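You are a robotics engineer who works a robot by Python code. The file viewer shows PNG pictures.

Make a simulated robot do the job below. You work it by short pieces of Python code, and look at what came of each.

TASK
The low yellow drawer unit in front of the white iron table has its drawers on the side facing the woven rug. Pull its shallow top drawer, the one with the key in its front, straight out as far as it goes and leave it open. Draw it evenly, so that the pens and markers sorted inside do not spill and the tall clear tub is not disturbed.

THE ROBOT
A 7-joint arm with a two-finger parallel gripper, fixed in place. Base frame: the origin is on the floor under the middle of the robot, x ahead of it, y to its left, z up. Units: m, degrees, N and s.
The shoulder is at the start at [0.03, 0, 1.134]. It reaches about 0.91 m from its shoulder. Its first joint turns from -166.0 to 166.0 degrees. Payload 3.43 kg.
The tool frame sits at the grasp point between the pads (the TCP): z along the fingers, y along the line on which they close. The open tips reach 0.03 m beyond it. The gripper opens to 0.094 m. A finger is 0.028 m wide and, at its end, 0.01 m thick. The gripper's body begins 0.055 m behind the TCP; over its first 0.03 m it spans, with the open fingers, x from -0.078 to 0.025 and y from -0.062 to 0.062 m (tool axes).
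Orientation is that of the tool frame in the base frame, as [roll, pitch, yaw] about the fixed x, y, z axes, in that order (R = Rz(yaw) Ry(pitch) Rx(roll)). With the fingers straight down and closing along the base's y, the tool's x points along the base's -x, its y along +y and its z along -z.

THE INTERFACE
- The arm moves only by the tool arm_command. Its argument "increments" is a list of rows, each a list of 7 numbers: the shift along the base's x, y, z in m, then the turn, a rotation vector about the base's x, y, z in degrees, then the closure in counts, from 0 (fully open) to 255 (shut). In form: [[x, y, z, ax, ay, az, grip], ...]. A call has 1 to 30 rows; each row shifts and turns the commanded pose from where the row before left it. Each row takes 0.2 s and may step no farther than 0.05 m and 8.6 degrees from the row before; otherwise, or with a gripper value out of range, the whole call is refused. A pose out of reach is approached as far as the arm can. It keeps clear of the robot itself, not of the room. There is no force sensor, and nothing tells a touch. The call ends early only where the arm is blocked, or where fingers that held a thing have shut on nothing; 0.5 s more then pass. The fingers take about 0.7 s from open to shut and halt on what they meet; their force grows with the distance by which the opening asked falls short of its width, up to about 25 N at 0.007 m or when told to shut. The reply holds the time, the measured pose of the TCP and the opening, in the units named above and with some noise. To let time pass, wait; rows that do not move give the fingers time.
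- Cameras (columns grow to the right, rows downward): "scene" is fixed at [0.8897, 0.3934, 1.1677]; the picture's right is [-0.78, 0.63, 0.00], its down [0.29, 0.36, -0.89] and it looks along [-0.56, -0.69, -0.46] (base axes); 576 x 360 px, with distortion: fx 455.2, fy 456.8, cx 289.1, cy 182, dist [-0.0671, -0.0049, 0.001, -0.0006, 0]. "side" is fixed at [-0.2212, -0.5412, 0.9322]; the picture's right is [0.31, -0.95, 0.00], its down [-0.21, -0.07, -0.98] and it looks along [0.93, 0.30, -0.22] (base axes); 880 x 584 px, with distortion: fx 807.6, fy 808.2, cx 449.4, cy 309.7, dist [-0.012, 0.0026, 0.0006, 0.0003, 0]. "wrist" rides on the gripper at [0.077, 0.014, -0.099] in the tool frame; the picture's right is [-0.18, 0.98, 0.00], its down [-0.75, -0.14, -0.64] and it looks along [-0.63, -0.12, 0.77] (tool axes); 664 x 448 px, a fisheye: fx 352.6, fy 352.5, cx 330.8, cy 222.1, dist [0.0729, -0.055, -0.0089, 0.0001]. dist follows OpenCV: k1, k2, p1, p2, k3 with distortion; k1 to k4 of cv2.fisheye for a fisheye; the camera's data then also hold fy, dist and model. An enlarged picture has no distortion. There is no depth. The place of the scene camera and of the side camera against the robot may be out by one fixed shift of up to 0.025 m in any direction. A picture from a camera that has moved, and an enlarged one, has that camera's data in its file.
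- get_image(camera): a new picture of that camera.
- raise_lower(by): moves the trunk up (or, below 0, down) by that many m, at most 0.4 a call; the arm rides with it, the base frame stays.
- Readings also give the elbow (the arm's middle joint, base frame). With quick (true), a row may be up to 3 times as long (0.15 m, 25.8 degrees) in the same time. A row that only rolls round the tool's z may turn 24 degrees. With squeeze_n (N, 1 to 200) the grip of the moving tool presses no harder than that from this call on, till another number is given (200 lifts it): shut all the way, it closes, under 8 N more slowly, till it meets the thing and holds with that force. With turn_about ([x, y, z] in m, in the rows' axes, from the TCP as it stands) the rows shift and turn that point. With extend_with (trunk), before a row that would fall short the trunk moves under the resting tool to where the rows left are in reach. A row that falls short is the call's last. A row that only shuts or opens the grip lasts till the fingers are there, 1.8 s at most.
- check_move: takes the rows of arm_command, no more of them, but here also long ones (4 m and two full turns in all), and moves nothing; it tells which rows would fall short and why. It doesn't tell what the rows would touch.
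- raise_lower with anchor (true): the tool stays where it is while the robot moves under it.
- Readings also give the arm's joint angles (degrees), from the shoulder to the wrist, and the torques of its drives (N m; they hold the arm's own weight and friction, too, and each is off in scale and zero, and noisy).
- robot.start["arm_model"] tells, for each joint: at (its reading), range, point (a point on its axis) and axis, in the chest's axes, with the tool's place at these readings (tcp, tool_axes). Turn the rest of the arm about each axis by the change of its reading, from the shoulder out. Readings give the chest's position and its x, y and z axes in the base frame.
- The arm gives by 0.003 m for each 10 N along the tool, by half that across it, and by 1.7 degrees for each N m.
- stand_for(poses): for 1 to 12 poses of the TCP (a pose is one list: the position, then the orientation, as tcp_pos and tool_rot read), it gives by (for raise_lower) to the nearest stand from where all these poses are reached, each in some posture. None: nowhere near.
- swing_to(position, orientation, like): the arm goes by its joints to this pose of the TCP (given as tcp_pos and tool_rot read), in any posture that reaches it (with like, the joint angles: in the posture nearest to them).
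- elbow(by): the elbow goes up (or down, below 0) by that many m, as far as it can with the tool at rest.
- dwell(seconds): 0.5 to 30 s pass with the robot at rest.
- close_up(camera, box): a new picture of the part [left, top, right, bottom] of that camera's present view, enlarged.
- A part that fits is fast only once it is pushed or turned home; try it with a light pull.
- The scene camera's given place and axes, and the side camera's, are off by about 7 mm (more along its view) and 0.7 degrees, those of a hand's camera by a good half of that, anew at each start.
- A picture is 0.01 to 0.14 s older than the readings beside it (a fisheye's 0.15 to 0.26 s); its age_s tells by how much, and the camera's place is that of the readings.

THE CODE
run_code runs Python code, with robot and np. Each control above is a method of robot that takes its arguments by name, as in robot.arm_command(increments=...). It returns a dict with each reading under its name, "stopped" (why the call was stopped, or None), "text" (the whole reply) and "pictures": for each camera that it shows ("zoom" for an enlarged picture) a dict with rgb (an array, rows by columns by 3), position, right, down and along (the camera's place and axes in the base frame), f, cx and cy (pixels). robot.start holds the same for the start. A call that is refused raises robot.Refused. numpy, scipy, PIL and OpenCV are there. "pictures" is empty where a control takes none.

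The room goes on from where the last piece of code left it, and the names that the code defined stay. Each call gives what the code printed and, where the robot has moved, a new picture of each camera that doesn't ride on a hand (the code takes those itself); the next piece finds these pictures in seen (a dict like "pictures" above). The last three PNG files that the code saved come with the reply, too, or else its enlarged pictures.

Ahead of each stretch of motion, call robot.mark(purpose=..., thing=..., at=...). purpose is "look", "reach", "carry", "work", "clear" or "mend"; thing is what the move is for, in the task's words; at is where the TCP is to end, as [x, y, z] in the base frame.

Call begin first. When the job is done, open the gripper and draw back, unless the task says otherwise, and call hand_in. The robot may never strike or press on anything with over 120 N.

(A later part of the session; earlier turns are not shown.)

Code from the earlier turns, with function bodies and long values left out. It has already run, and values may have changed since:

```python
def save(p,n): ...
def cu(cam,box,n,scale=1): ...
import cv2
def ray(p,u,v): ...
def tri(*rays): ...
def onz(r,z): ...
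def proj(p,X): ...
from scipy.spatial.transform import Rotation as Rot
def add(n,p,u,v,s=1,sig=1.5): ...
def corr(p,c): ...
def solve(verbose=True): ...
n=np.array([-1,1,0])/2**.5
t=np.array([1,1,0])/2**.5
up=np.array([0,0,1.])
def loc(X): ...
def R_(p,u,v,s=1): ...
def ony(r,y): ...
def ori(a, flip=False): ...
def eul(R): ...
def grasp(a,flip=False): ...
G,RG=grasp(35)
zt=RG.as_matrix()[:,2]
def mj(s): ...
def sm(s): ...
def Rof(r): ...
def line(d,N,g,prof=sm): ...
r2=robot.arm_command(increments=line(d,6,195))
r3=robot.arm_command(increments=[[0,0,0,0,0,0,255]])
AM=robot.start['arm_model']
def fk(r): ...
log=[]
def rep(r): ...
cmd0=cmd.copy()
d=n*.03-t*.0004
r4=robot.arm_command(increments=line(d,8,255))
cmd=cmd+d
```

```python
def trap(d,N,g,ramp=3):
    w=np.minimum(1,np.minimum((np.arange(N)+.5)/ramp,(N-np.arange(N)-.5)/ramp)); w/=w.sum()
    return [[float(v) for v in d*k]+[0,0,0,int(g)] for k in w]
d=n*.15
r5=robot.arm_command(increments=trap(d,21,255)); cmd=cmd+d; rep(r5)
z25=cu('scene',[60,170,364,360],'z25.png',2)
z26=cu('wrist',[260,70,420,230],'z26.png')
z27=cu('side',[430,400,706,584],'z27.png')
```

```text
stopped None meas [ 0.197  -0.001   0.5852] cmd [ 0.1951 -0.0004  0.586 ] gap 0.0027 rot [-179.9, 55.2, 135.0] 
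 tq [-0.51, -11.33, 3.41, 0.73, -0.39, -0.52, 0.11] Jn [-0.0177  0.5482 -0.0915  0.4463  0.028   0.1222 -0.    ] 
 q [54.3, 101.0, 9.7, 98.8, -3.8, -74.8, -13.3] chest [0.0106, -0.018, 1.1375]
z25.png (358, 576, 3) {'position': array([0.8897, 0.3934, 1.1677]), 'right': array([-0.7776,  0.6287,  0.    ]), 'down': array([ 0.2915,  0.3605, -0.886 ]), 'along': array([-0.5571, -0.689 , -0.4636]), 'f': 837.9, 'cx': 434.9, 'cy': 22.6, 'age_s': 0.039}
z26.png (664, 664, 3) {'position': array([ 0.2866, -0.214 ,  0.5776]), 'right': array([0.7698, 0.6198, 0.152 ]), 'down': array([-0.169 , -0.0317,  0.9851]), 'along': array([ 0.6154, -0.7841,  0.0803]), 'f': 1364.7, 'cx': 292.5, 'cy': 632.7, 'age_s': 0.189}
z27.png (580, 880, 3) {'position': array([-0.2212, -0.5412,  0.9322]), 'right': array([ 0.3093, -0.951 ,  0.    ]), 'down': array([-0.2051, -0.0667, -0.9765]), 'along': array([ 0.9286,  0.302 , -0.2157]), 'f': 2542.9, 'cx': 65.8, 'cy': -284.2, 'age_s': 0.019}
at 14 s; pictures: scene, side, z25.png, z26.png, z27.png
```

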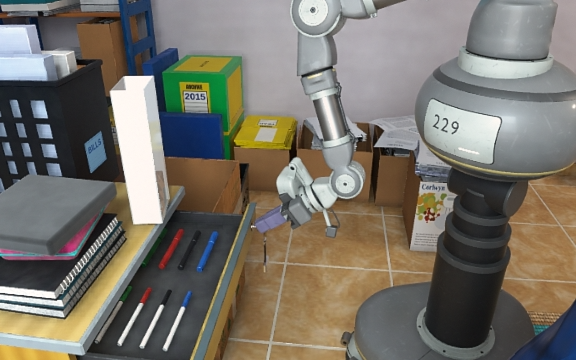

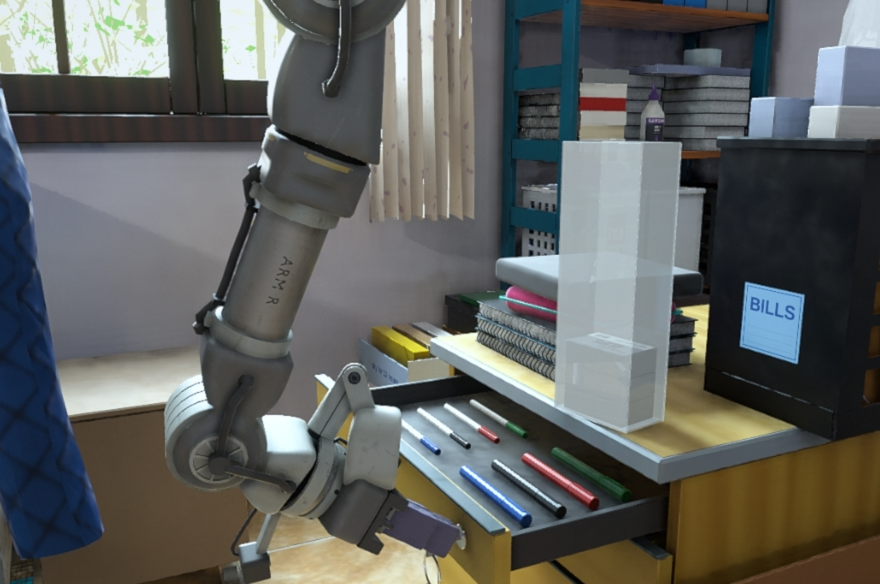

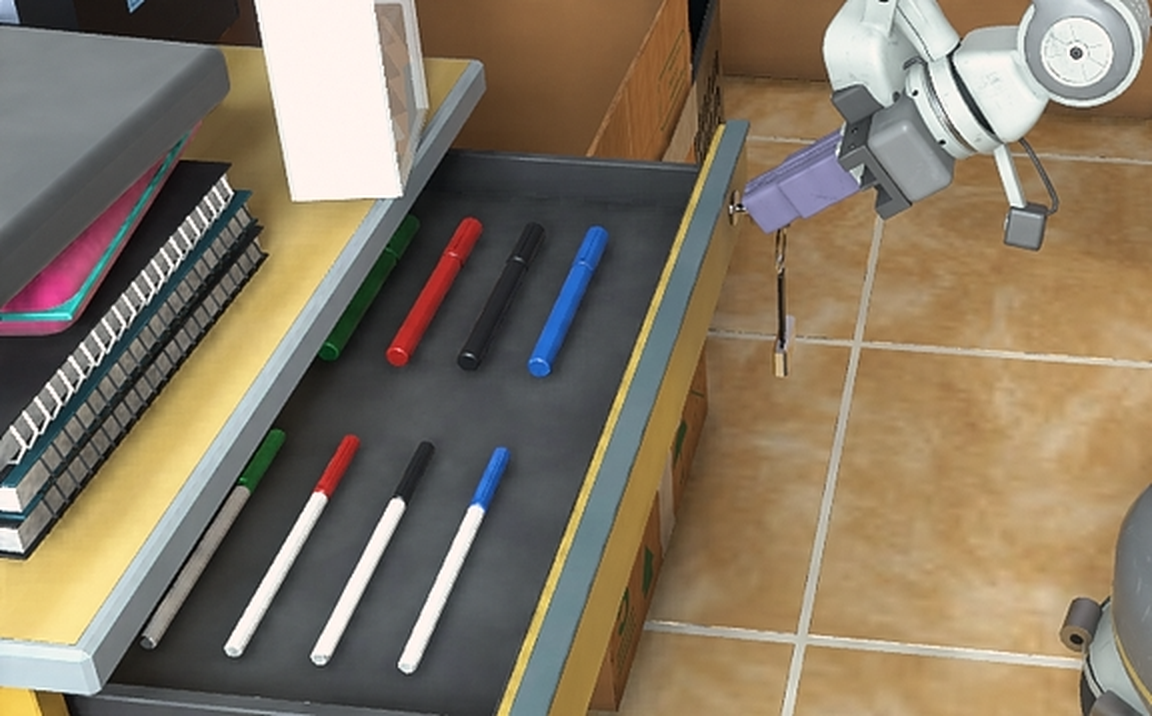

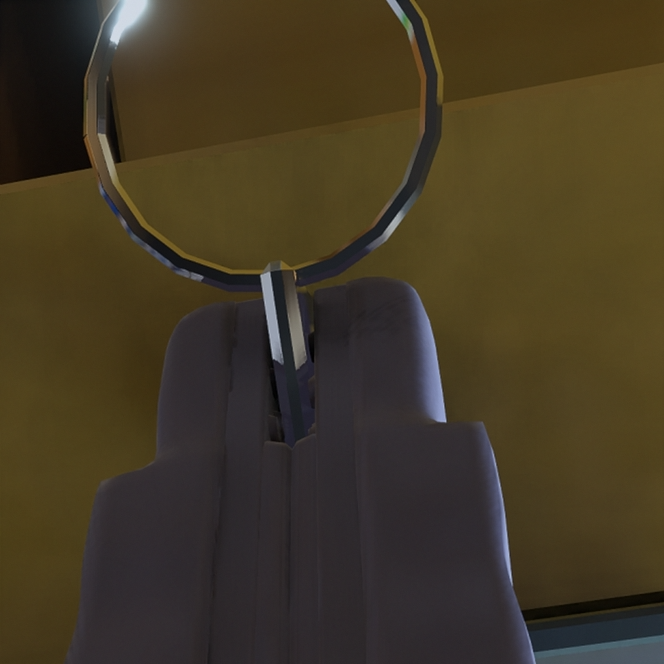

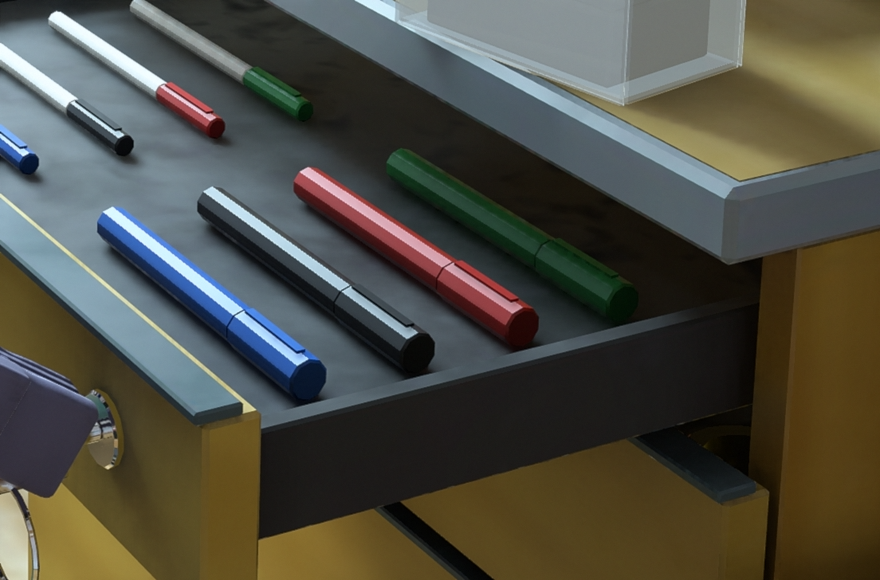

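```python
def keyshift():
    z=robot.close_up(camera='wrist',box=[260,70,420,230])['pictures']['zoom']
    def e(a):
        g=cv2.GaussianBlur(a.astype(np.float32),(0,0),1.5)
        return np.sqrt(np.sqrt((cv2.Sobel(g,-1,1,0)**2+cv2.Sobel(g,-1,0,1)**2).sum(2)))
    m=cv2.matchTemplate(e(z['rgb'])[90:330,50:300],e(z26['rgb'])[140:275,80:250],cv2.TM_CCOEFF_NORMED)
    _,s,_,l=cv2.minMaxLoc(m); return l[0]-30,l[1]-50,round(s,2),z
print(robot.check_move(increments=[list(n*.015)+[0,0,0,255]]*14)['text'])
prev=r5
for i in range(11):
    d=n*.015
    r=robot.arm_command(increments=trap(d,3,255,ramp=.7),squeeze_n=16); cmd=cmd+d
    ks=keyshift(); print(round((cmd-cmd0)@n,3),ks[:3]); rep(r)
    dq=np.array(r['joint torques'])-prev['joint torques']; prev=r
    lag=(cmd-np.array(r['tcp_pos']))@n
    if r['stopped'] or dq[3]>2.0 or dq[5]>.7 or lag>.001 or abs(ks[1])>4 or r['finger_gap']<.0015: break
save(ks[3],'k.png')
z28=cu('scene',[60,150,396,360],'z28.png',2)
```

```text
would fall short: row 12, 13, 14 (row 12: the arm would meet the robot's body; short by 0.005 m and 0.0 degrees; no clear posture reaches the last pose from here; it does with the tool turned by [-6.0, 6.0, -12.0] degrees about the base axes; with extend_with the robot looks for a place from which the rows are in reach)
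0.195 (0, 0, 0.97)
stopped None meas [ 0.2107 -0.0019  0.5852] cmd [ 0.2101 -0.0004  0.586 ] gap 0.0029 rot [-179.9, 55.2, 135.0] 
 tq [-0.29, -12.02, 2.89, 0.81, -0.75, -0.82, 0.2] Jn [-0.0173  0.5486 -0.0925  0.4431  0.0283  0.1222 -0.    ] 
 q [54.4, 101.6, 9.4, 100.5, -4.0, -77.1, -13.2] chest [0.0106, -0.0181, 1.1375]
0.21 (0, 0, 0.95)
stopped None meas [ 0.2274 -0.0012  0.5839] cmd [ 0.2251 -0.0004  0.586 ] gap 0.0029 rot [-180.0, 55.2, 135.0] 
 tq [-0.23, -10.8, 2.76, 1.28, -0.42, -0.73, 0.12] Jn [-0.0175  0.549  -0.0925  0.4393  0.0279  0.1223 -0.    ] 
 q [54.4, 102.3, 9.0, 102.3, -4.3, -79.6, -13.1] chest [0.0106, -0.018, 1.1375]
0.225 (0, 0, 0.94)
stopped None meas [ 0.2414 -0.0018  0.585 ] cmd [ 0.2401 -0.0004  0.586 ] gap 0.0029 rot [-180.0, 55.2, 135.0] 
 tq [0.87, -11.42, 3.18, 1.32, -0.54, -0.86, 0.25] Jn [-0.018   0.5495 -0.0927  0.4351  0.028   0.1227 -0.    ] 
 q [54.4, 103.1, 8.7, 104.0, -4.5, -82.0, -13.0] chest [0.0106, -0.018, 1.1375]
0.24 (0, 0, 0.94)
stopped None meas [ 0.2571 -0.0013  0.584 ] cmd [ 0.2551 -0.0004  0.586 ] gap 0.0029 rot [-179.9, 55.2, 135.0] 
 tq [-0.46, -11.06, 3.87, 1.77, -0.75, -0.76, 0.25] Jn [-0.0174  0.5495 -0.0925  0.4302  0.0279  0.1225 -0.    ] 
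 q [54.4, 103.9, 8.3, 105.5, -4.7, -84.4, -12.9] chest [0.0105, -0.0181, 1.1375]
0.255 (0, 0, 0.93)
stopped None meas [ 0.2724 -0.0013  0.5844] cmd [ 0.2701 -0.0004  0.586 ] gap 0.0029 rot [-179.9, 55.2, 135.0] 
 tq [-0.15, -10.79, 2.88, 1.96, -0.7, -1.16, 0.13] Jn [-0.0176  0.5496 -0.0925  0.4249  0.0278  0.1225 -0.    ] 
 q [54.4, 104.8, 8.0, 106.9, -4.9, -86.7, -12.8] chest [0.0106, -0.0181, 1.1375]
0.27 (0, 0, 0.92)
stopped None meas [ 0.2863 -0.0011  0.5854] cmd [ 0.2851 -0.0004  0.586 ] gap 0.0029 rot [-179.9, 55.3, 135.0] 
 tq [-0.01, -8.84, 3.26, 1.9, -0.86, -0.25, 0.13] Jn [-0.0178  0.549  -0.099   0.4178  0.029   0.122  -0.    ] 
 q [55.1, 106.0, 8.0, 108.1, -5.7, -89.0, -13.5] chest [0.0104, -0.018, 1.1377]
z28.png (358, 576, 3) {'position': array([0.8897, 0.3934, 1.1677]), 'right': array([-0.7776,  0.6287,  0.    ]), 'down': array([ 0.2915,  0.3605, -0.886 ]), 'along': array([-0.5571, -0.689 , -0.4636]), 'f': 759.0, 'cx': 393.9, 'cy': 54.2, 'age_s': 0.05}
at 20 s; pictures: scene, side, k.png, z28.png
```

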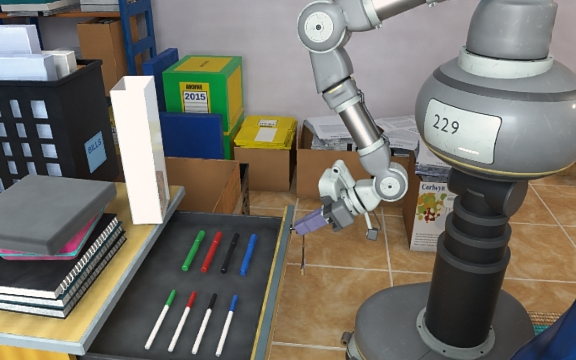

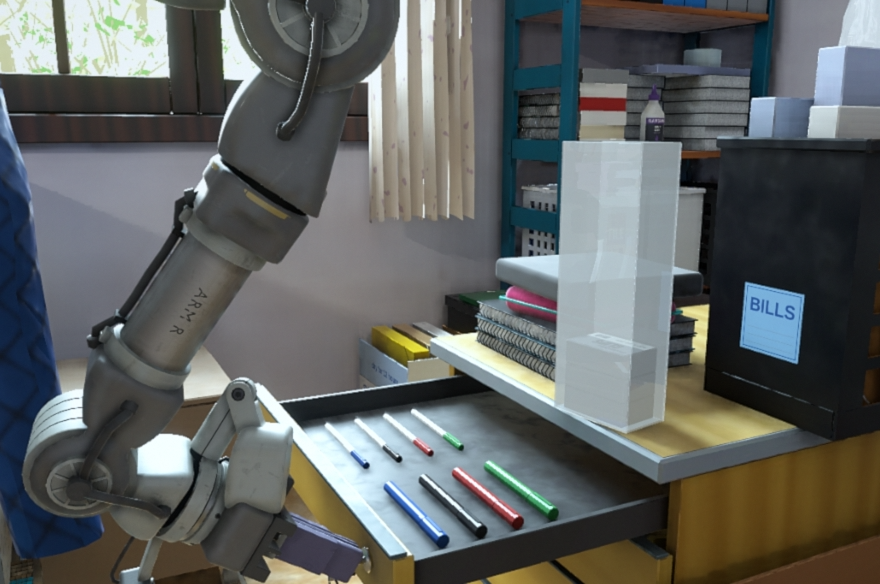

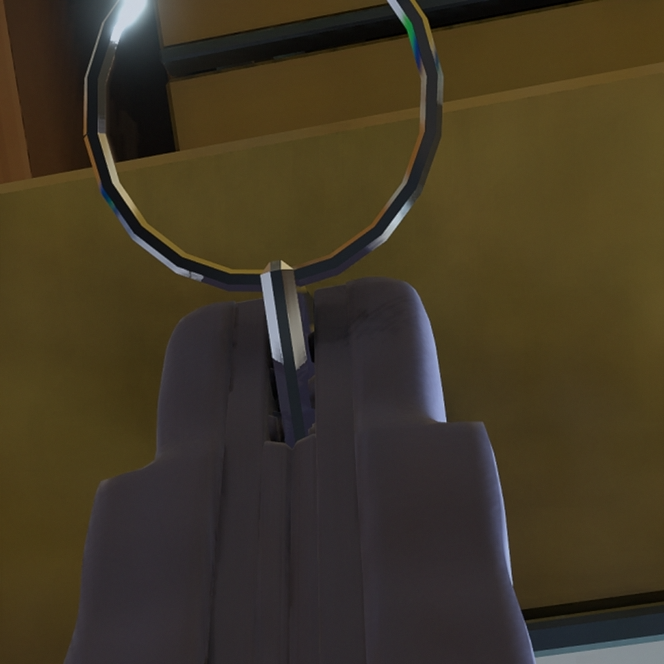

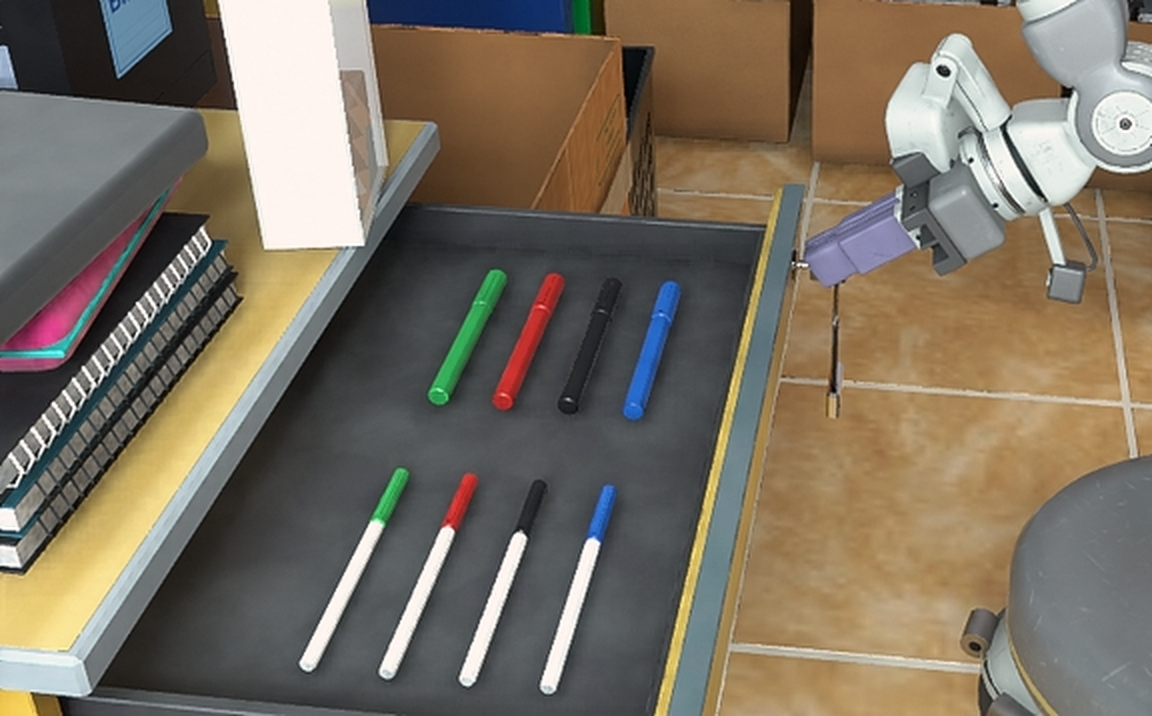

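```python
for i in range(5):
    d=n*.015
    r=robot.arm_command(increments=trap(d,3,255,ramp=.7)); cmd=cmd+d
    ks=keyshift(); print(round((cmd-cmd0)@n,3),ks[:3]); rep(r)
    dq=np.array(r['joint torques'])-prev['joint torques']; prev=r
    lag=(cmd-np.array(r['tcp_pos']))@n
    if r['stopped'] or dq[3]>2.0 or dq[5]>1.2 or lag>.001 or abs(ks[1])>4 or r['finger_gap']<.0015: break
save(ks[3],'k.png')
z29=cu('scene',[60,150,396,360],'z29.png',2)
z30=cu('side',[430,360,706,544],'z30.png')
```

```text
0.285 (0, -1, 0.88)
stopped None meas [ 0.3015 -0.0013  0.5851] cmd [ 0.3001 -0.0004  0.586 ] gap 0.0029 rot [-179.9, 55.3, 135.0] 
 tq [-1.39, -10.41, 4.07, 3.32, -1.0, -0.99, 0.07] Jn [-0.0176  0.5495 -0.0988  0.4116  0.029   0.1224 -0.    ] 
 q [55.1, 107.1, 7.6, 109.4, -5.9, -91.3, -13.4] chest [0.0105, -0.0181, 1.1377]
0.3 (0, -1, 0.89)
stopped None meas [ 0.3153 -0.0006  0.5857] cmd [ 0.3151 -0.0004  0.586 ] gap 0.0029 rot [-179.9, 55.2, 135.0] 
 tq [-1.01, -8.48, 3.43, 2.01, -1.04, -1.12, 0.24] Jn [-0.0175  0.5495 -0.0985  0.4046  0.0287  0.1222 -0.    ] 
 q [55.1, 108.3, 7.2, 110.5, -6.2, -93.7, -13.3] chest [0.0105, -0.0181, 1.1377]
0.315 (0, -1, 0.9)
stopped None meas [ 0.3308 -0.0011  0.5865] cmd [ 0.3301 -0.0004  0.586 ] gap 0.0029 rot [-179.9, 55.2, 135.0] 
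 tq [0.13, -9.67, 3.92, 2.31, -0.97, -0.98, 0.09] Jn [-0.0172  0.5494 -0.098   0.3974  0.0287  0.1223 -0.    ] 
 q [55.1, 109.5, 6.8, 111.6, -6.4, -96.0, -13.2] chest [0.0105, -0.0181, 1.1377]
0.33 (0, -1, 0.9)
stopped None meas [0.3467 0.0003 0.5856] cmd [ 0.3451 -0.0004  0.586 ] gap 0.0029 rot [-179.9, 55.2, 135.0] 
 tq [-0.29, -8.32, 2.92, 3.83, -0.65, -1.1, 0.18] Jn [-0.0177  0.5499 -0.0969  0.3898  0.0281  0.1224 -0.    ] 
 q [55.0, 110.9, 6.4, 112.5, -6.7, -98.3, -13.1] chest [0.0106, -0.018, 1.1377]
0.345 (0, -1, 0.89)
stopped None meas [ 0.3608 -0.0009  0.5862] cmd [ 0.3601 -0.0004  0.586 ] gap 0.0029 rot [-180.0, 55.2, 135.0] 
 tq [0.29, -9.0, 1.65, 2.52, -0.44, -1.01, 0.13] Jn [-0.0176  0.5499 -0.0964  0.3818  0.0278  0.1222 -0.    ] 
 q [55.0, 112.3, 6.0, 113.3, -7.0, -100.6, -13.0] chest [0.0107, -0.0179, 1.1377]
z29.png (358, 576, 3) {'position': array([0.8897, 0.3934, 1.1677]), 'right': array([-0.7776,  0.6287,  0.    ]), 'down': array([ 0.2915,  0.3605, -0.886 ]), 'along': array([-0.5571, -0.689 , -0.4636]), 'f': 759.0, 'cx': 393.9, 'cy': 54.2, 'age_s': 0.03}
z30.png (580, 880, 3) {'position': array([-0.2212, -0.5412,  0.9322]), 'right': array([ 0.3093, -0.951 ,  0.    ]), 'down': array([-0.2051, -0.0667, -0.9765]), 'along': array([ 0.9286,  0.302 , -0.2157]), 'f': 2544.1, 'cx': 65.7, 'cy': -158.4, 'age_s': 0.043}
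at 25 s; pictures: scene, side, k.png, z29.png, z30.png
```

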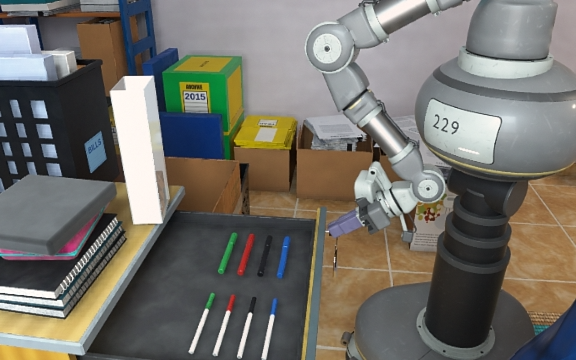

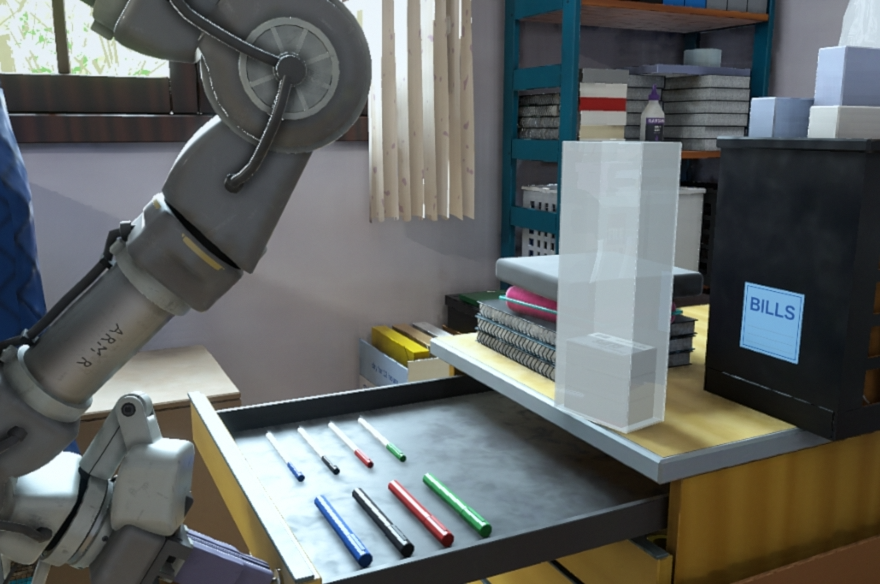

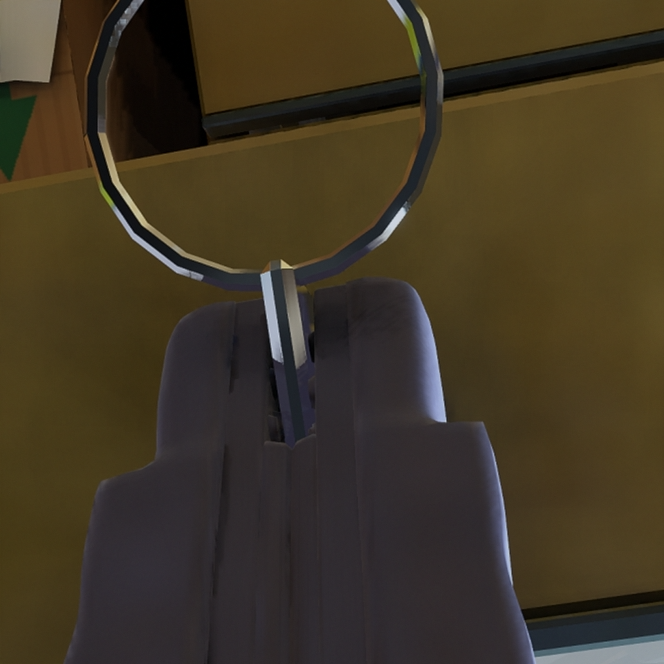

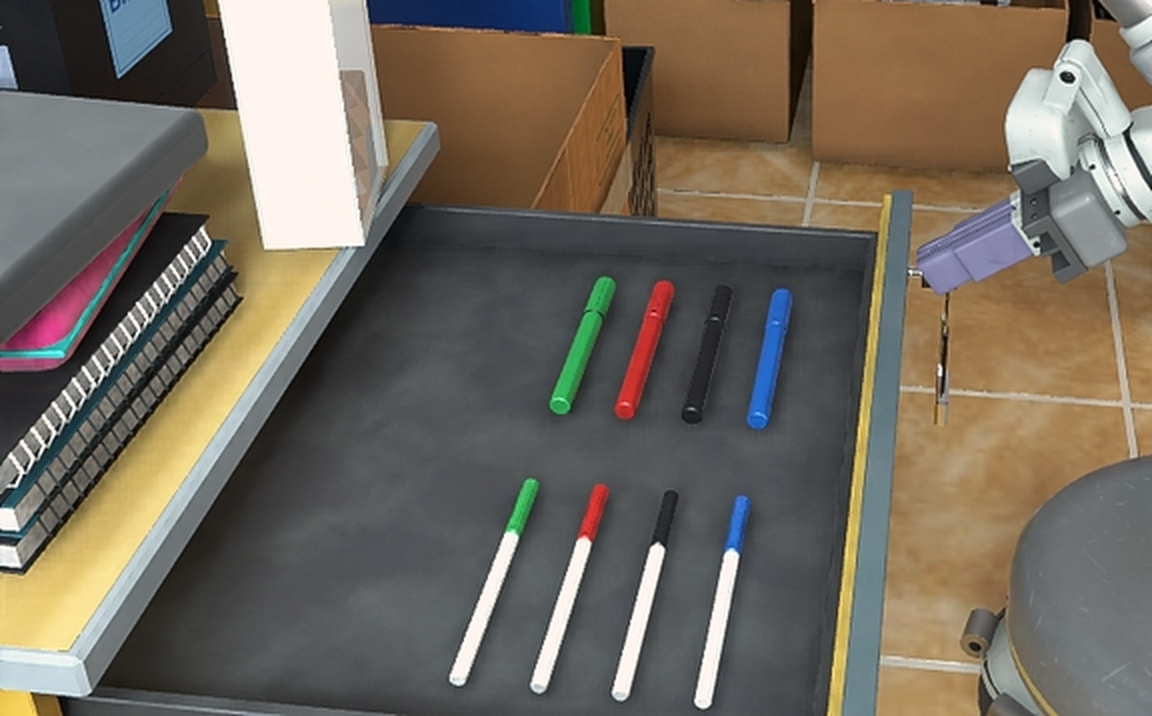

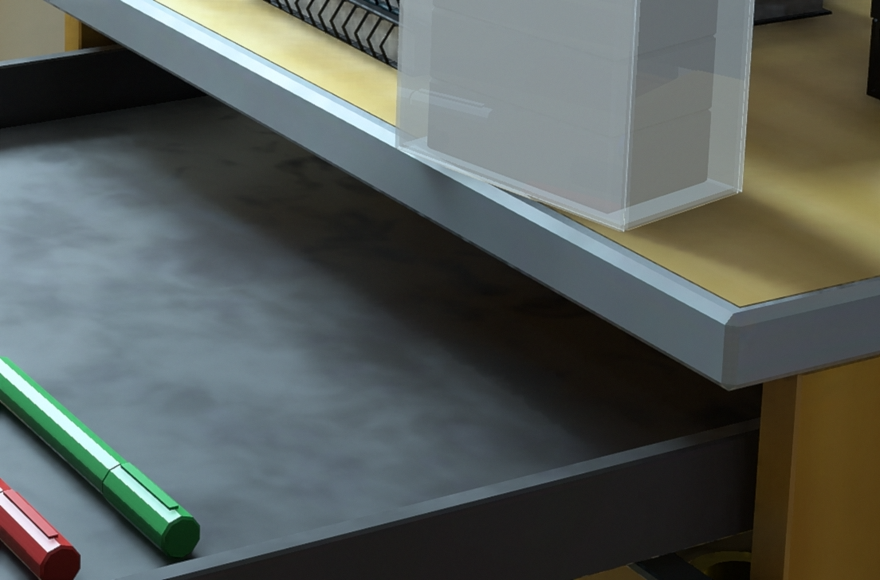

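```python
print(robot.check_move(increments=[list(n*.003)+[0,0,0,255]]*10)['text'])
def sf(pose): return robot.stand_for(poses=[pose])['text'][4:]
for flip in (False,True):
  for a in (20,35,45,55,65,75,85,95):
    G_,R_2=grasp(a,flip)
    print(flip,a,[(L,sf(list(G_+n*L)+list(eul(R_2)))) for L in (.345,.36,.37,.38,.4,.42,.44,.46,.48)])
Kc=cmd+zt*.02   # middle of the pad's contact
for a in (45,55,65,75,85):
    Ra=ori(a); Ga=Kc-Ra.as_matrix()[:,2]*.02
    rv_=(Ra*RG.inv()).as_rotvec(degrees=True)
    print(a,robot.check_move(increments=[list((Ga-cmd)/5)+list(rv_/5)+[255]]*5+[list(n*.01)+[0,0,0,255]]*13)['text'])
```

```text
would fall short: row 6, 8, 10 (row 6: the arm would meet the robot's body; short by 0.003 m and 0.0 degrees; no clear posture reaches the last pose from here; it does with the tool turned by [-6.0, 6.0, -12.0] degrees about the base axes; with extend_with the robot looks for a place from which the rows are in reach)
False 20 [(0.345, 'None'), (0.36, 'None'), (0.37, 'None'), (0.38, 'None'), (0.4, 'None'), (0.42, 'None'), (0.44, 'None'), (0.46, 'None'), (0.48, 'None')]
False 35 [(0.345, '0.0'), (0.36, '0.0'), (0.37, 'None'), (0.38, 'None'), (0.4, 'None'), (0.42, 'None'), (0.44, 'None'), (0.46, 'None'), (0.48, 'None')]
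False 45 [(0.345, '0.0'), (0.36, 'None'), (0.37, 'None'), (0.38, 'None'), (0.4, 'None'), (0.42, 'None'), (0.44, 'None'), (0.46, 'None'), (0.48, 'None')]
False 55 [(0.345, '0.0'), (0.36, '0.1'), (0.37, '0.1'), (0.38, '0.1'), (0.4, '0.1'), (0.42, '0.1'), (0.44, 'None'), (0.46, 'None'), (0.48, 'None')]
False 65 [(0.345, '0.0'), (0.36, '0.0'), (0.37, '0.0'), (0.38, '0.1'), (0.4, '0.1'), (0.42, '0.1'), (0.44, '0.1'), (0.46, '0.1'), (0.48, '0.1')]
False 75 [(0.345, '0.0'), (0.36, '0.0'), (0.37, '0.0'), (0.38, '0.0'), (0.4, '0.0'), (0.42, '0.1'), (0.44, '0.1'), (0.46, '0.1'), (0.48, '0.1')]
False 85 [(0.345, '0.0'), (0.36, '0.0'), (0.37, '0.0'), (0.38, '0.0'), (0.4, '0.0'), (0.42, '0.0'), (0.44, '0.0'), (0.46, '0.1'), (0.48, '0.1')]
False 95 [(0.345, '0.0'), (0.36, '0.0'), (0.37, '0.0'), (0.38, '0.0'), (0.4, '0.0'), (0.42, '0.0'), (0.44, '0.0'), (0.46, '0.0'), (0.48, '0.0')]
True 20 [(0.345, 'None'), (0.36, 'None'), (0.37, 'None'), (0.38, 'None'), (0.4, 'None'), (0.42, 'None'), (0.44, 'None'), (0.46, 'None'), (0.48, 'None')]
True 35 [(0.345, '0.0'), (0.36, '0.0'), (0.37, 'None'), (0.38, 'None'), (0.4, 'None'), (0.42, 'None'), (0.44, 'None'), (0.46, 'None'), (0.48, 'None')]
True 45 [(0.345, '0.0'), (0.36, '0.1'), (0.37, 'None'), (0.38, 'None'), (0.4, 'None'), (0.42, 'None'), (0.44, 'None'), (0.46, 'None'), (0.48, 'None')]
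True 55 [(0.345, '0.0'), (0.36, '0.1'), (0.37, '0.1'), (0.38, '0.1'), (0.4, '0.1'), (0.42, '0.1'), (0.44, 'None'), (0.46, 'None'), (0.48, 'None')]
True 65 [(0.345, '0.0'), (0.36, '0.0'), (0.37, '0.0'), (0.38, '0.1'), (0.4, '0.1'), (0.42, '0.1'), (0.44, '0.1'), (0.46, '0.1'), (0.48, '0.1')]
True 75 [(0.345, '0.0'), (0.36, '0.0'), (0.37, '0.0'), (0.38, '0.0'), (0.4, '0.0'), (0.42, '0.1'), (0.44, '0.1'), (0.46, '0.1'), (0.48, '0.1')]
True 85 [(0.345, '0.0'), (0.36, '0.0'), (0.37, '0.0'), (0.38, '0.0'), (0.4, '0.0'), (0.42, '0.0'), (0.44, '0.0'), (0.46, '0.1'), (0.48, '0.1')]
True 95 [(0.345, '0.0'), (0.36, '0.0'), (0.37, '0.0'), (0.38, '0.0'), (0.4, '0.0'), (0.42, '0.0'), (0.44, '0.0'), (0.46, '0.0'), (0.48, '0.0')]
45 would fall short: row 6, 7, 8, 9, 10, 11, 12, 13, 14, 15, 16, 17, 18 (row 6: the arm would meet the robot's body; short by 0.006 m and 0.0 degrees; no clear posture reaches the last pose from here; it does with the tool turned by [-15.0, 15.0, -21.0] degrees about the base axes; with extend_with the robot looks for a place from which the rows are in reach)
55 would fall short: row 7, 8, 9, 10, 11, 12, 13, 14, 15, 16, 17, 18 (row 7: the arm would meet the robot's body; short by 0.01 m and 0.0 degrees; no clear posture reaches the last pose from here; it does with the tool turned by [-27.0, -3.0, -12.0] degrees about the base axes; with extend_with the robot looks for a place from which the rows are in reach)
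65 would fall short: row 9, 10, 11, 12, 13, 14, 15, 16, 17, 18 (row 9: the arm would meet the robot's body; short by 0.01 m and 0.0 degrees; no clear posture reaches the last pose from here; it does with the tool turned by [1.0, 29.0, -9.0] degrees about the base axes; with extend_with the robot looks for a place from which the rows are in reach)
75 would fall short: row 12, 13, 14, 15, 16, 17, 18 (row 12: the arm would meet the robot's body; short by 0.009 m and 0.0 degrees; the last pose is in reach with the trunk moved by 0.1 m; with extend_with the robot looks for a place from which the rows are in reach)
85 would fall short: row 15, 16, 17, 18 (row 15: the arm would meet the robot's body; short by 0.004 m and 0.0 degrees; the last pose is in reach with the trunk moved by 0.1 m; with extend_with the robot looks for a place from which the rows are in reach)
at 25 s; pictures: scene, side
```

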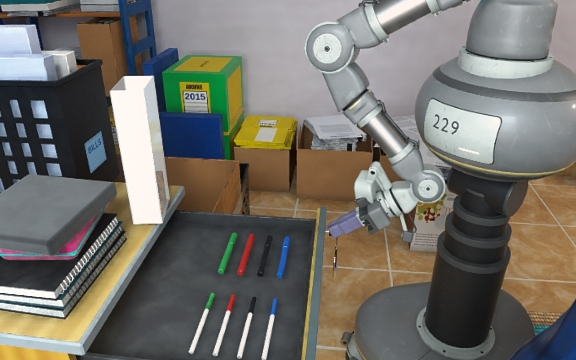

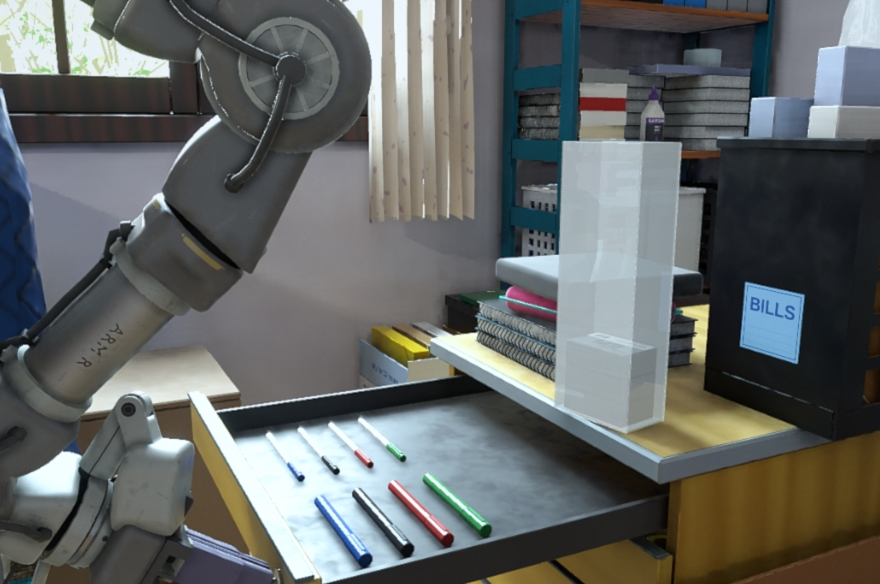

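```python
tip0=cmd+zt*.03; tip1=tip0+n*.0115-up*.005
N=11; pp=[];aa=[]
for i in range(N+1):
    s=sm(i/N); a=35+55*s
    tip=tip0+n*.0115*s**1.5-up*.005*s**2+up*.002*np.sin(np.pi*s)
    pp.append(tip-.03*ori(a).as_matrix()[:,2]); aa.append(a)
rows=[[0,0,0,0,0,0,200]]+[[float(v) for v in pp[i+1]-pp[i]]+[float(v) for v in (ori(aa[i+1])*ori(aa[i]).inv()).as_rotvec(degrees=True)]+[200] for i in range(N)]
c=robot.check_move(increments=rows)['text']; print(c)
print(robot.check_move(increments=rows+[list(n*.01)+[0,0,0,255]]*15)['text'])
if 'would fall short' not in c:
    robot.mark(purpose='reach',thing='key in the front of the top drawer',at=pp[-1].tolist())
    r6=robot.arm_command(increments=rows); cmd=pp[-1].copy(); zt=-up; rep(r6)
    z31=cu('scene',[285,200,381,260],'z31.png',2)
    z32=cu('wrist',[260,70,420,230],'z32.png')
```

```text
every row is in reach
would fall short: row 24, 25, 26, 27 (row 24: the arm would meet the robot's body; short by 0.007 m and 0.0 degrees; the last pose is in reach with the trunk moved by 0.1 m; with extend_with the robot looks for a place from which the rows are in reach)
stopped None meas [0.3499 0.0003 0.5926] cmd [ 0.347  -0.0004  0.5938] gap 0.0199 rot [-179.9, -0.1, 135.0] 
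 tq [0.74, -11.97, 2.78, -0.15, 0.01, -0.08, 0.15] Jn [-0.0178  0.5583 -0.0315  0.5532  0.0262  0.2126 -0.0001] 
 q [48.4, 85.1, 5.8, 114.0, 17.2, -20.9, -19.1] chest [0.0101, -0.0175, 1.1373]
z31.png (358, 576, 3) {'position': array([0.8897, 0.3934, 1.1677]), 'right': array([-0.7776,  0.6287,  0.    ]), 'down': array([ 0.2915,  0.3605, -0.886 ]), 'along': array([-0.5571, -0.689 , -0.4636]), 'f': 2712.9, 'cx': 24.8, 'cy': -107.1, 'age_s': 0.043}
z32.png (664, 664, 3) {'position': array([ 0.212 , -0.1402,  0.6922]), 'right': array([ 0.8252,  0.5648, -0.001 ]), 'down': array([ 0.4331, -0.6316,  0.643 ]), 'along': array([ 0.3625, -0.5312, -0.7658]), 'f': 1364.7, 'cx': 292.5, 'cy': 632.7, 'age_s': 0.159}
at 28 s; pictures: scene, side, z31.png, z32.png
```

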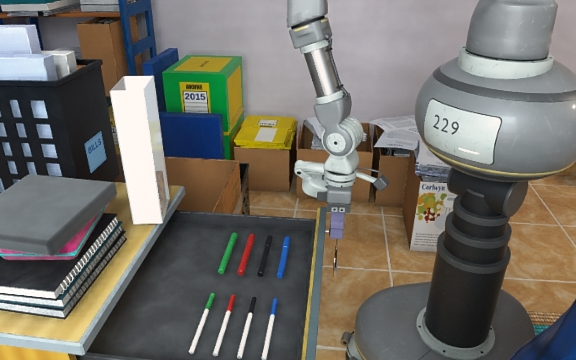

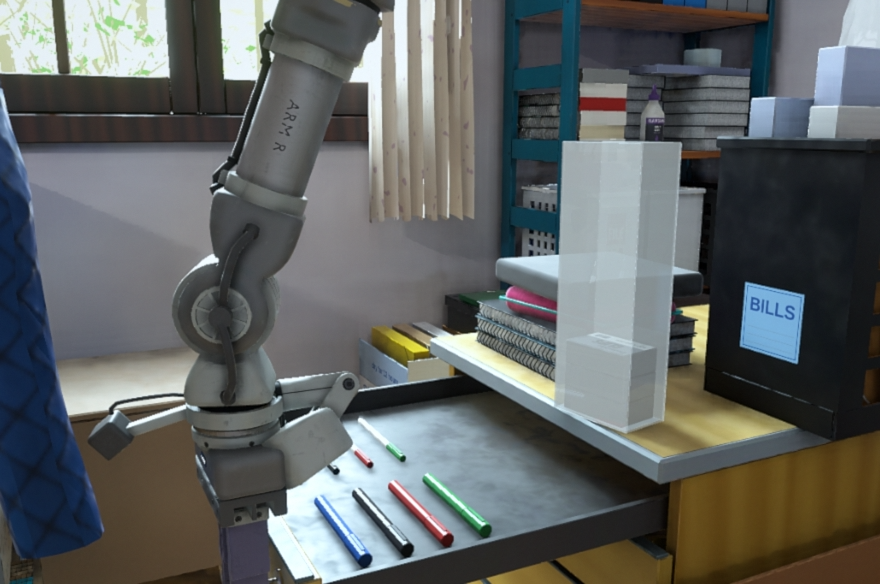

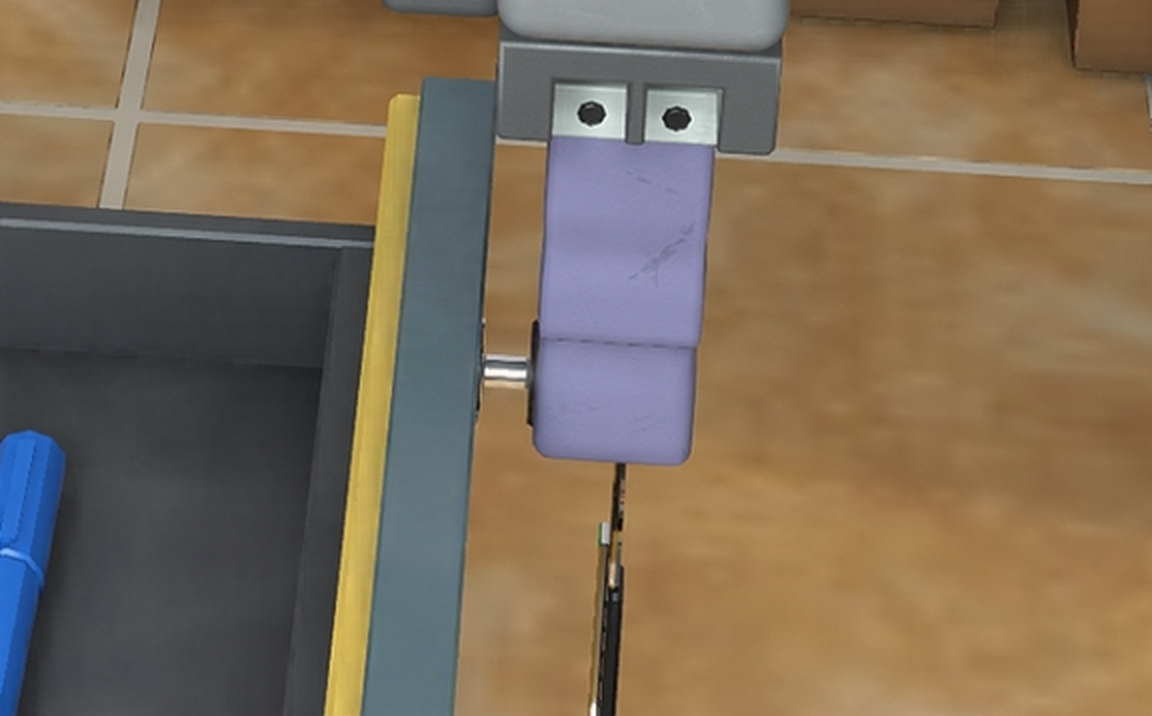

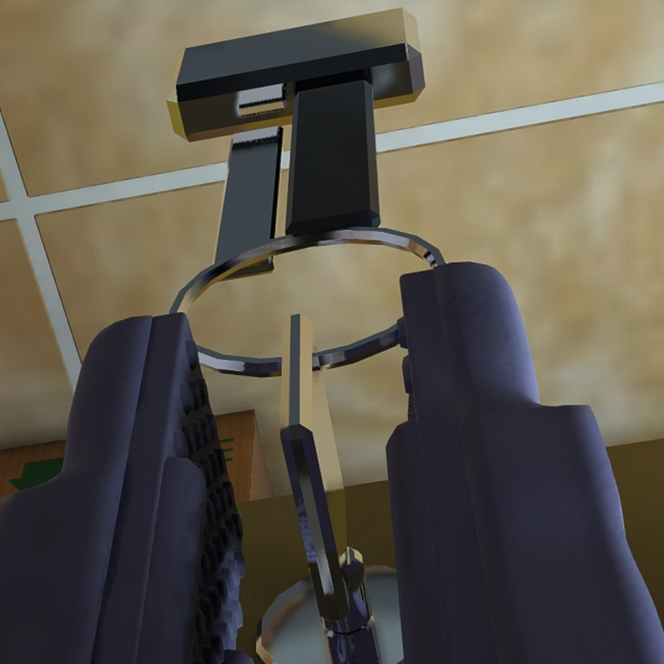

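```python
r7=robot.arm_command(increments=[[0,0,0,0,0,0,255]]); rep(r7)
zr=cu('wrist',[260,70,420,230],'zr.png')
def keyshift():
    z=robot.close_up(camera='wrist',box=[260,70,420,230])['pictures']['zoom']
    def e(a):
        g=cv2.GaussianBlur(a.astype(np.float32),(0,0),1.5)
        return np.sqrt(np.sqrt((cv2.Sobel(g,-1,1,0)**2+cv2.Sobel(g,-1,0,1)**2).sum(2)))
    m=cv2.matchTemplate(e(z['rgb'])[60:400,170:420],e(zr['rgb'])[90:260,200:390],cv2.TM_CCOEFF_NORMED)
    _,s,_,l=cv2.minMaxLoc(m); return l[0]-30,l[1]-30,round(s,2),z
prev=r7; cmd1=cmd.copy()
if .0015<r7['finger_gap']<.0045:
  robot.mark(purpose='work',thing='shallow top drawer of the yellow drawer unit',at=(cmd+n*.055).tolist())
  for i in range(8):
    d=n*.012
    r=robot.arm_command(increments=trap(d,3,255,ramp=.7)); cmd=cmd+d
    ks=keyshift(); print(round(.345+(cmd-cmd1)@n,3),ks[:3]); rep(r)
    dq=np.array(r['joint torques'])-prev['joint torques']; prev=r
    lag=(cmd-np.array(r['tcp_pos']))@n
    if r['stopped'] or (i>0 and dq[3]>2.5) or r['joint torques'][5]>2.2 or lag>.0025 or abs(ks[1])>4 or r['finger_gap']<.0015: break
  save(ks[3],'k.png')
z33=cu('scene',[60,150,396,360],'z33.png',2)
```

```text
stopped None meas [0.3501 0.0002 0.5928] cmd [ 0.347  -0.0004  0.5938] gap 0.0028 rot [-180.0, -0.2, 135.0] 
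 tq [0.39, -13.71, 1.87, -1.16, 0.09, -0.31, 0.06] Jn [-0.0175  0.5582 -0.0325  0.5532  0.0261  0.2126 -0.0001] 
 q [48.5, 85.1, 5.8, 114.0, 17.1, -20.8, -19.1] chest [0.0101, -0.0173, 1.1374]
zr.png (664, 664, 3) {'position': array([ 0.2118, -0.1403,  0.6925]), 'right': array([0.8252, 0.5649, 0.0001]), 'down': array([ 0.4331, -0.6328,  0.6419]), 'along': array([ 0.3627, -0.5297, -0.7668]), 'f': 1364.7, 'cx': 292.5, 'cy': 632.7, 'age_s': 0.191}
0.357 (0, -2, 0.9)
stopped None meas [ 0.3595 -0.0007  0.593 ] cmd [ 0.359  -0.0004  0.5938] gap 0.0028 rot [180.0, 0.2, 135.1] 
 tq [0.0, -11.71, 1.76, 1.55, 0.08, 0.6, 0.03] Jn [-0.0175  0.5579 -0.0385  0.55    0.0286  0.2128 -0.0001] 
 q [49.1, 85.6, 6.2, 115.5, 16.4, -23.1, -18.9] chest [0.0102, -0.0175, 1.1374]
0.369 (0, 1, 0.83)
stopped None meas [ 0.3671 -0.0008  0.5928] cmd [ 0.371  -0.0004  0.5938] gap 0.003 rot [-180.0, 0.7, 135.1] 
 tq [0.17, -8.18, 2.45, 5.11, 0.48, 2.5, 0.14] Jn [-0.0172  0.5578 -0.0436  0.5468  0.0307  0.2132 -0.0001] 
 q [49.6, 86.1, 6.5, 116.8, 15.7, -25.4, -18.7] chest [0.0106, -0.0179, 1.1374]
z33.png (358, 576, 3) {'position': array([0.8897, 0.3934, 1.1677]), 'right': array([-0.7776,  0.6287,  0.    ]), 'down': array([ 0.2915,  0.3605, -0.886 ]), 'along': array([-0.5571, -0.689 , -0.4636]), 'f': 759.0, 'cx': 393.9, 'cy': 54.2, 'age_s': 0.039}
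at 32 s; pictures: scene, side, zr.png, k.png, z33.png
```

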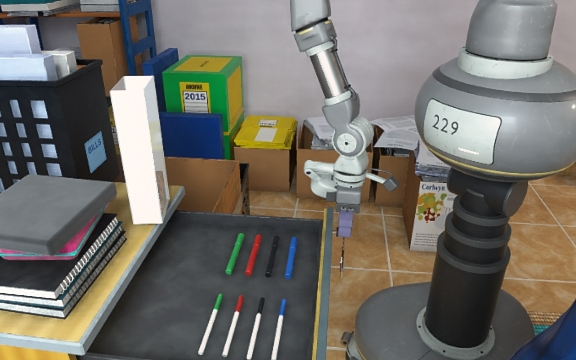

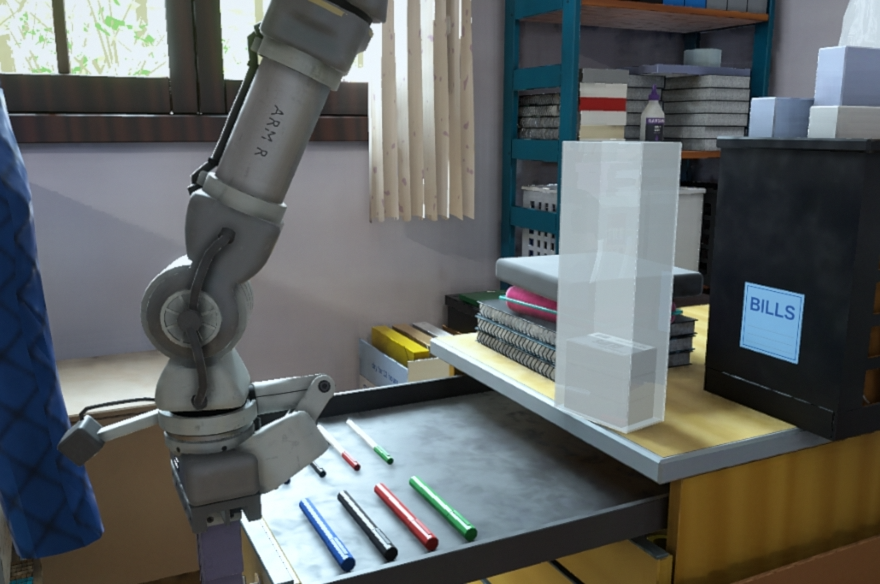

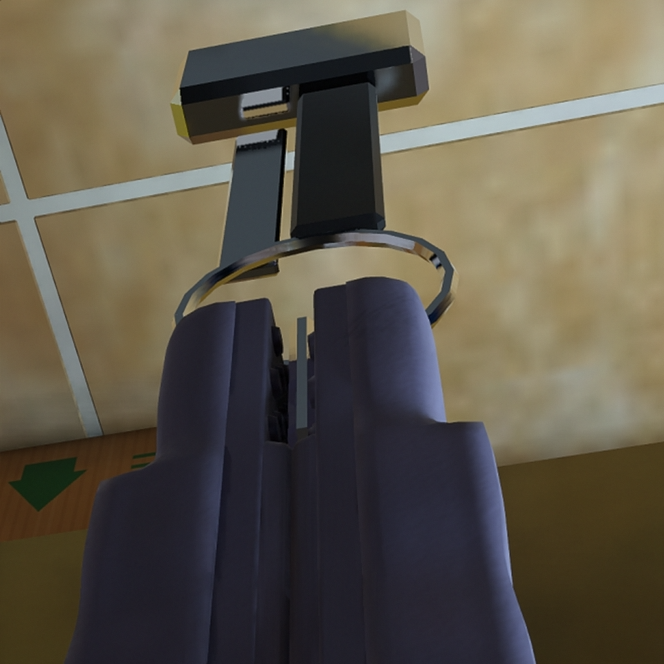

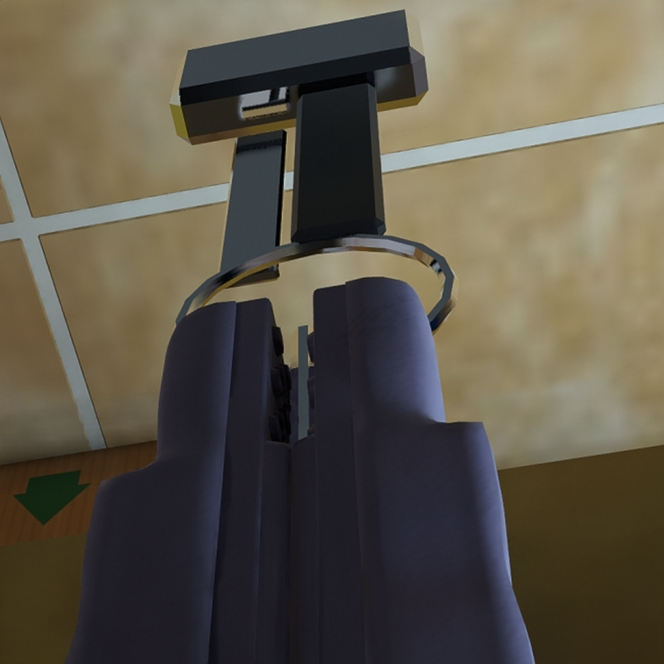

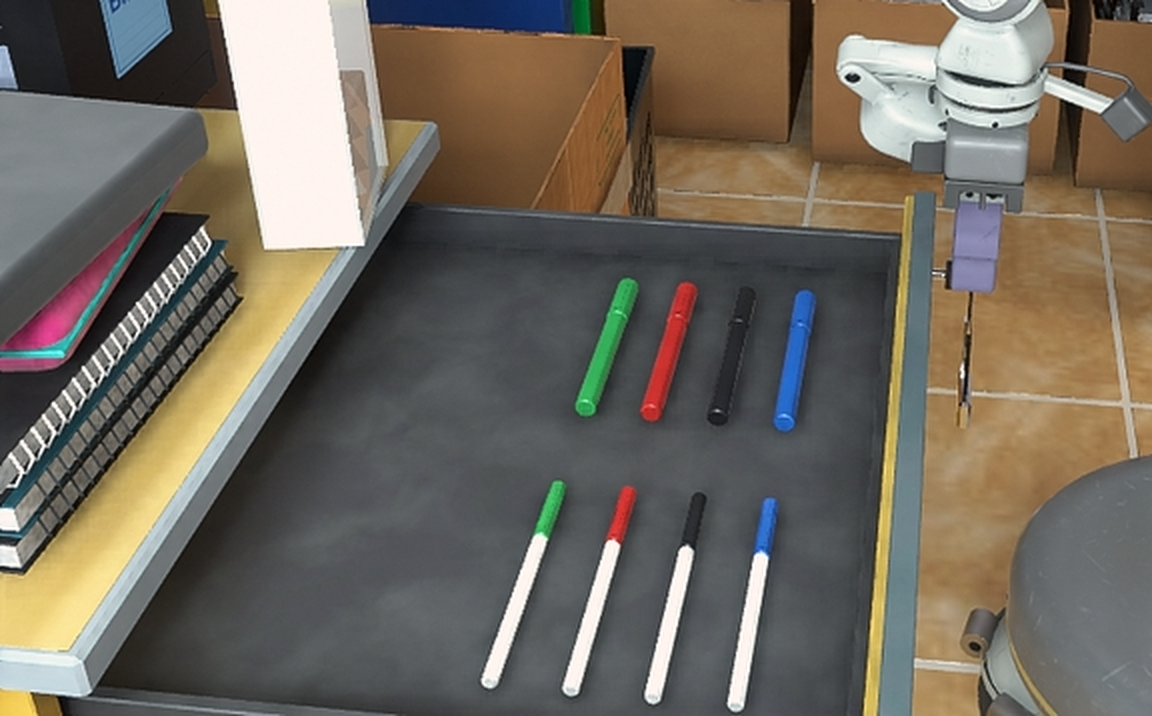

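```python
def dshift(a,b):
    A=cv2.cvtColor(a['rgb'],cv2.COLOR_RGB2GRAY).astype(np.float32);B=cv2.cvtColor(b['rgb'],cv2.COLOR_RGB2GRAY).astype(np.float32)
    return cv2.phaseCorrelate(A,B,cv2.createHanningWindow(A.shape[::-1],cv2.CV_32F))
box=[335,470,485,570]
za=cu('side',box,'za.png')
d=n*.005
r8=robot.arm_command(increments=[[0,0,0,0,0,0,255]]+trap(d,3,255,ramp=.7),squeeze_n=200); cmd=cmd+d; rep(r8)
zb=cu('side',box,'zb.png'); print(dshift(za,zb))
ks=keyshift(); print(ks[:3]); save(ks[3],'k.png')
```

```text
za.png (580, 880, 3) {'position': array([-0.2212, -0.5412,  0.9322]), 'right': array([ 0.3093, -0.951 ,  0.    ]), 'down': array([-0.2051, -0.0667, -0.9765]), 'along': array([ 0.9286,  0.302 , -0.2157]), 'f': 4679.4, 'cx': 668.5, 'cy': -928.6, 'age_s': 0.019}
stopped None meas [ 0.369  -0.0003  0.592 ] cmd [ 0.376  -0.0004  0.5938] gap 0.003 rot [-179.8, 1.4, 135.1] 
 tq [0.4, -4.64, 3.12, 7.32, 0.41, 4.3, 0.07] Jn [-0.0174  0.5576 -0.0477  0.5448  0.0326  0.2131 -0.0001] 
 q [50.0, 86.4, 6.8, 117.4, 15.3, -27.1, -18.5] chest [0.009, -0.0188, 1.1372]
zb.png (580, 880, 3) {'position': array([-0.2212, -0.5412,  0.9322]), 'right': array([ 0.3093, -0.951 ,  0.    ]), 'down': array([-0.2051, -0.0667, -0.9765]), 'along': array([ 0.9286,  0.302 , -0.2157]), 'f': 4679.4, 'cx': 668.5, 'cy': -928.6, 'age_s': 0.052}
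((-0.00865702127964596, 0.001930363776239119), 0.9367154340955947)
(3, 6, 0.8)
at 33 s; pictures: scene, side, za.png, zb.png, k.png
```

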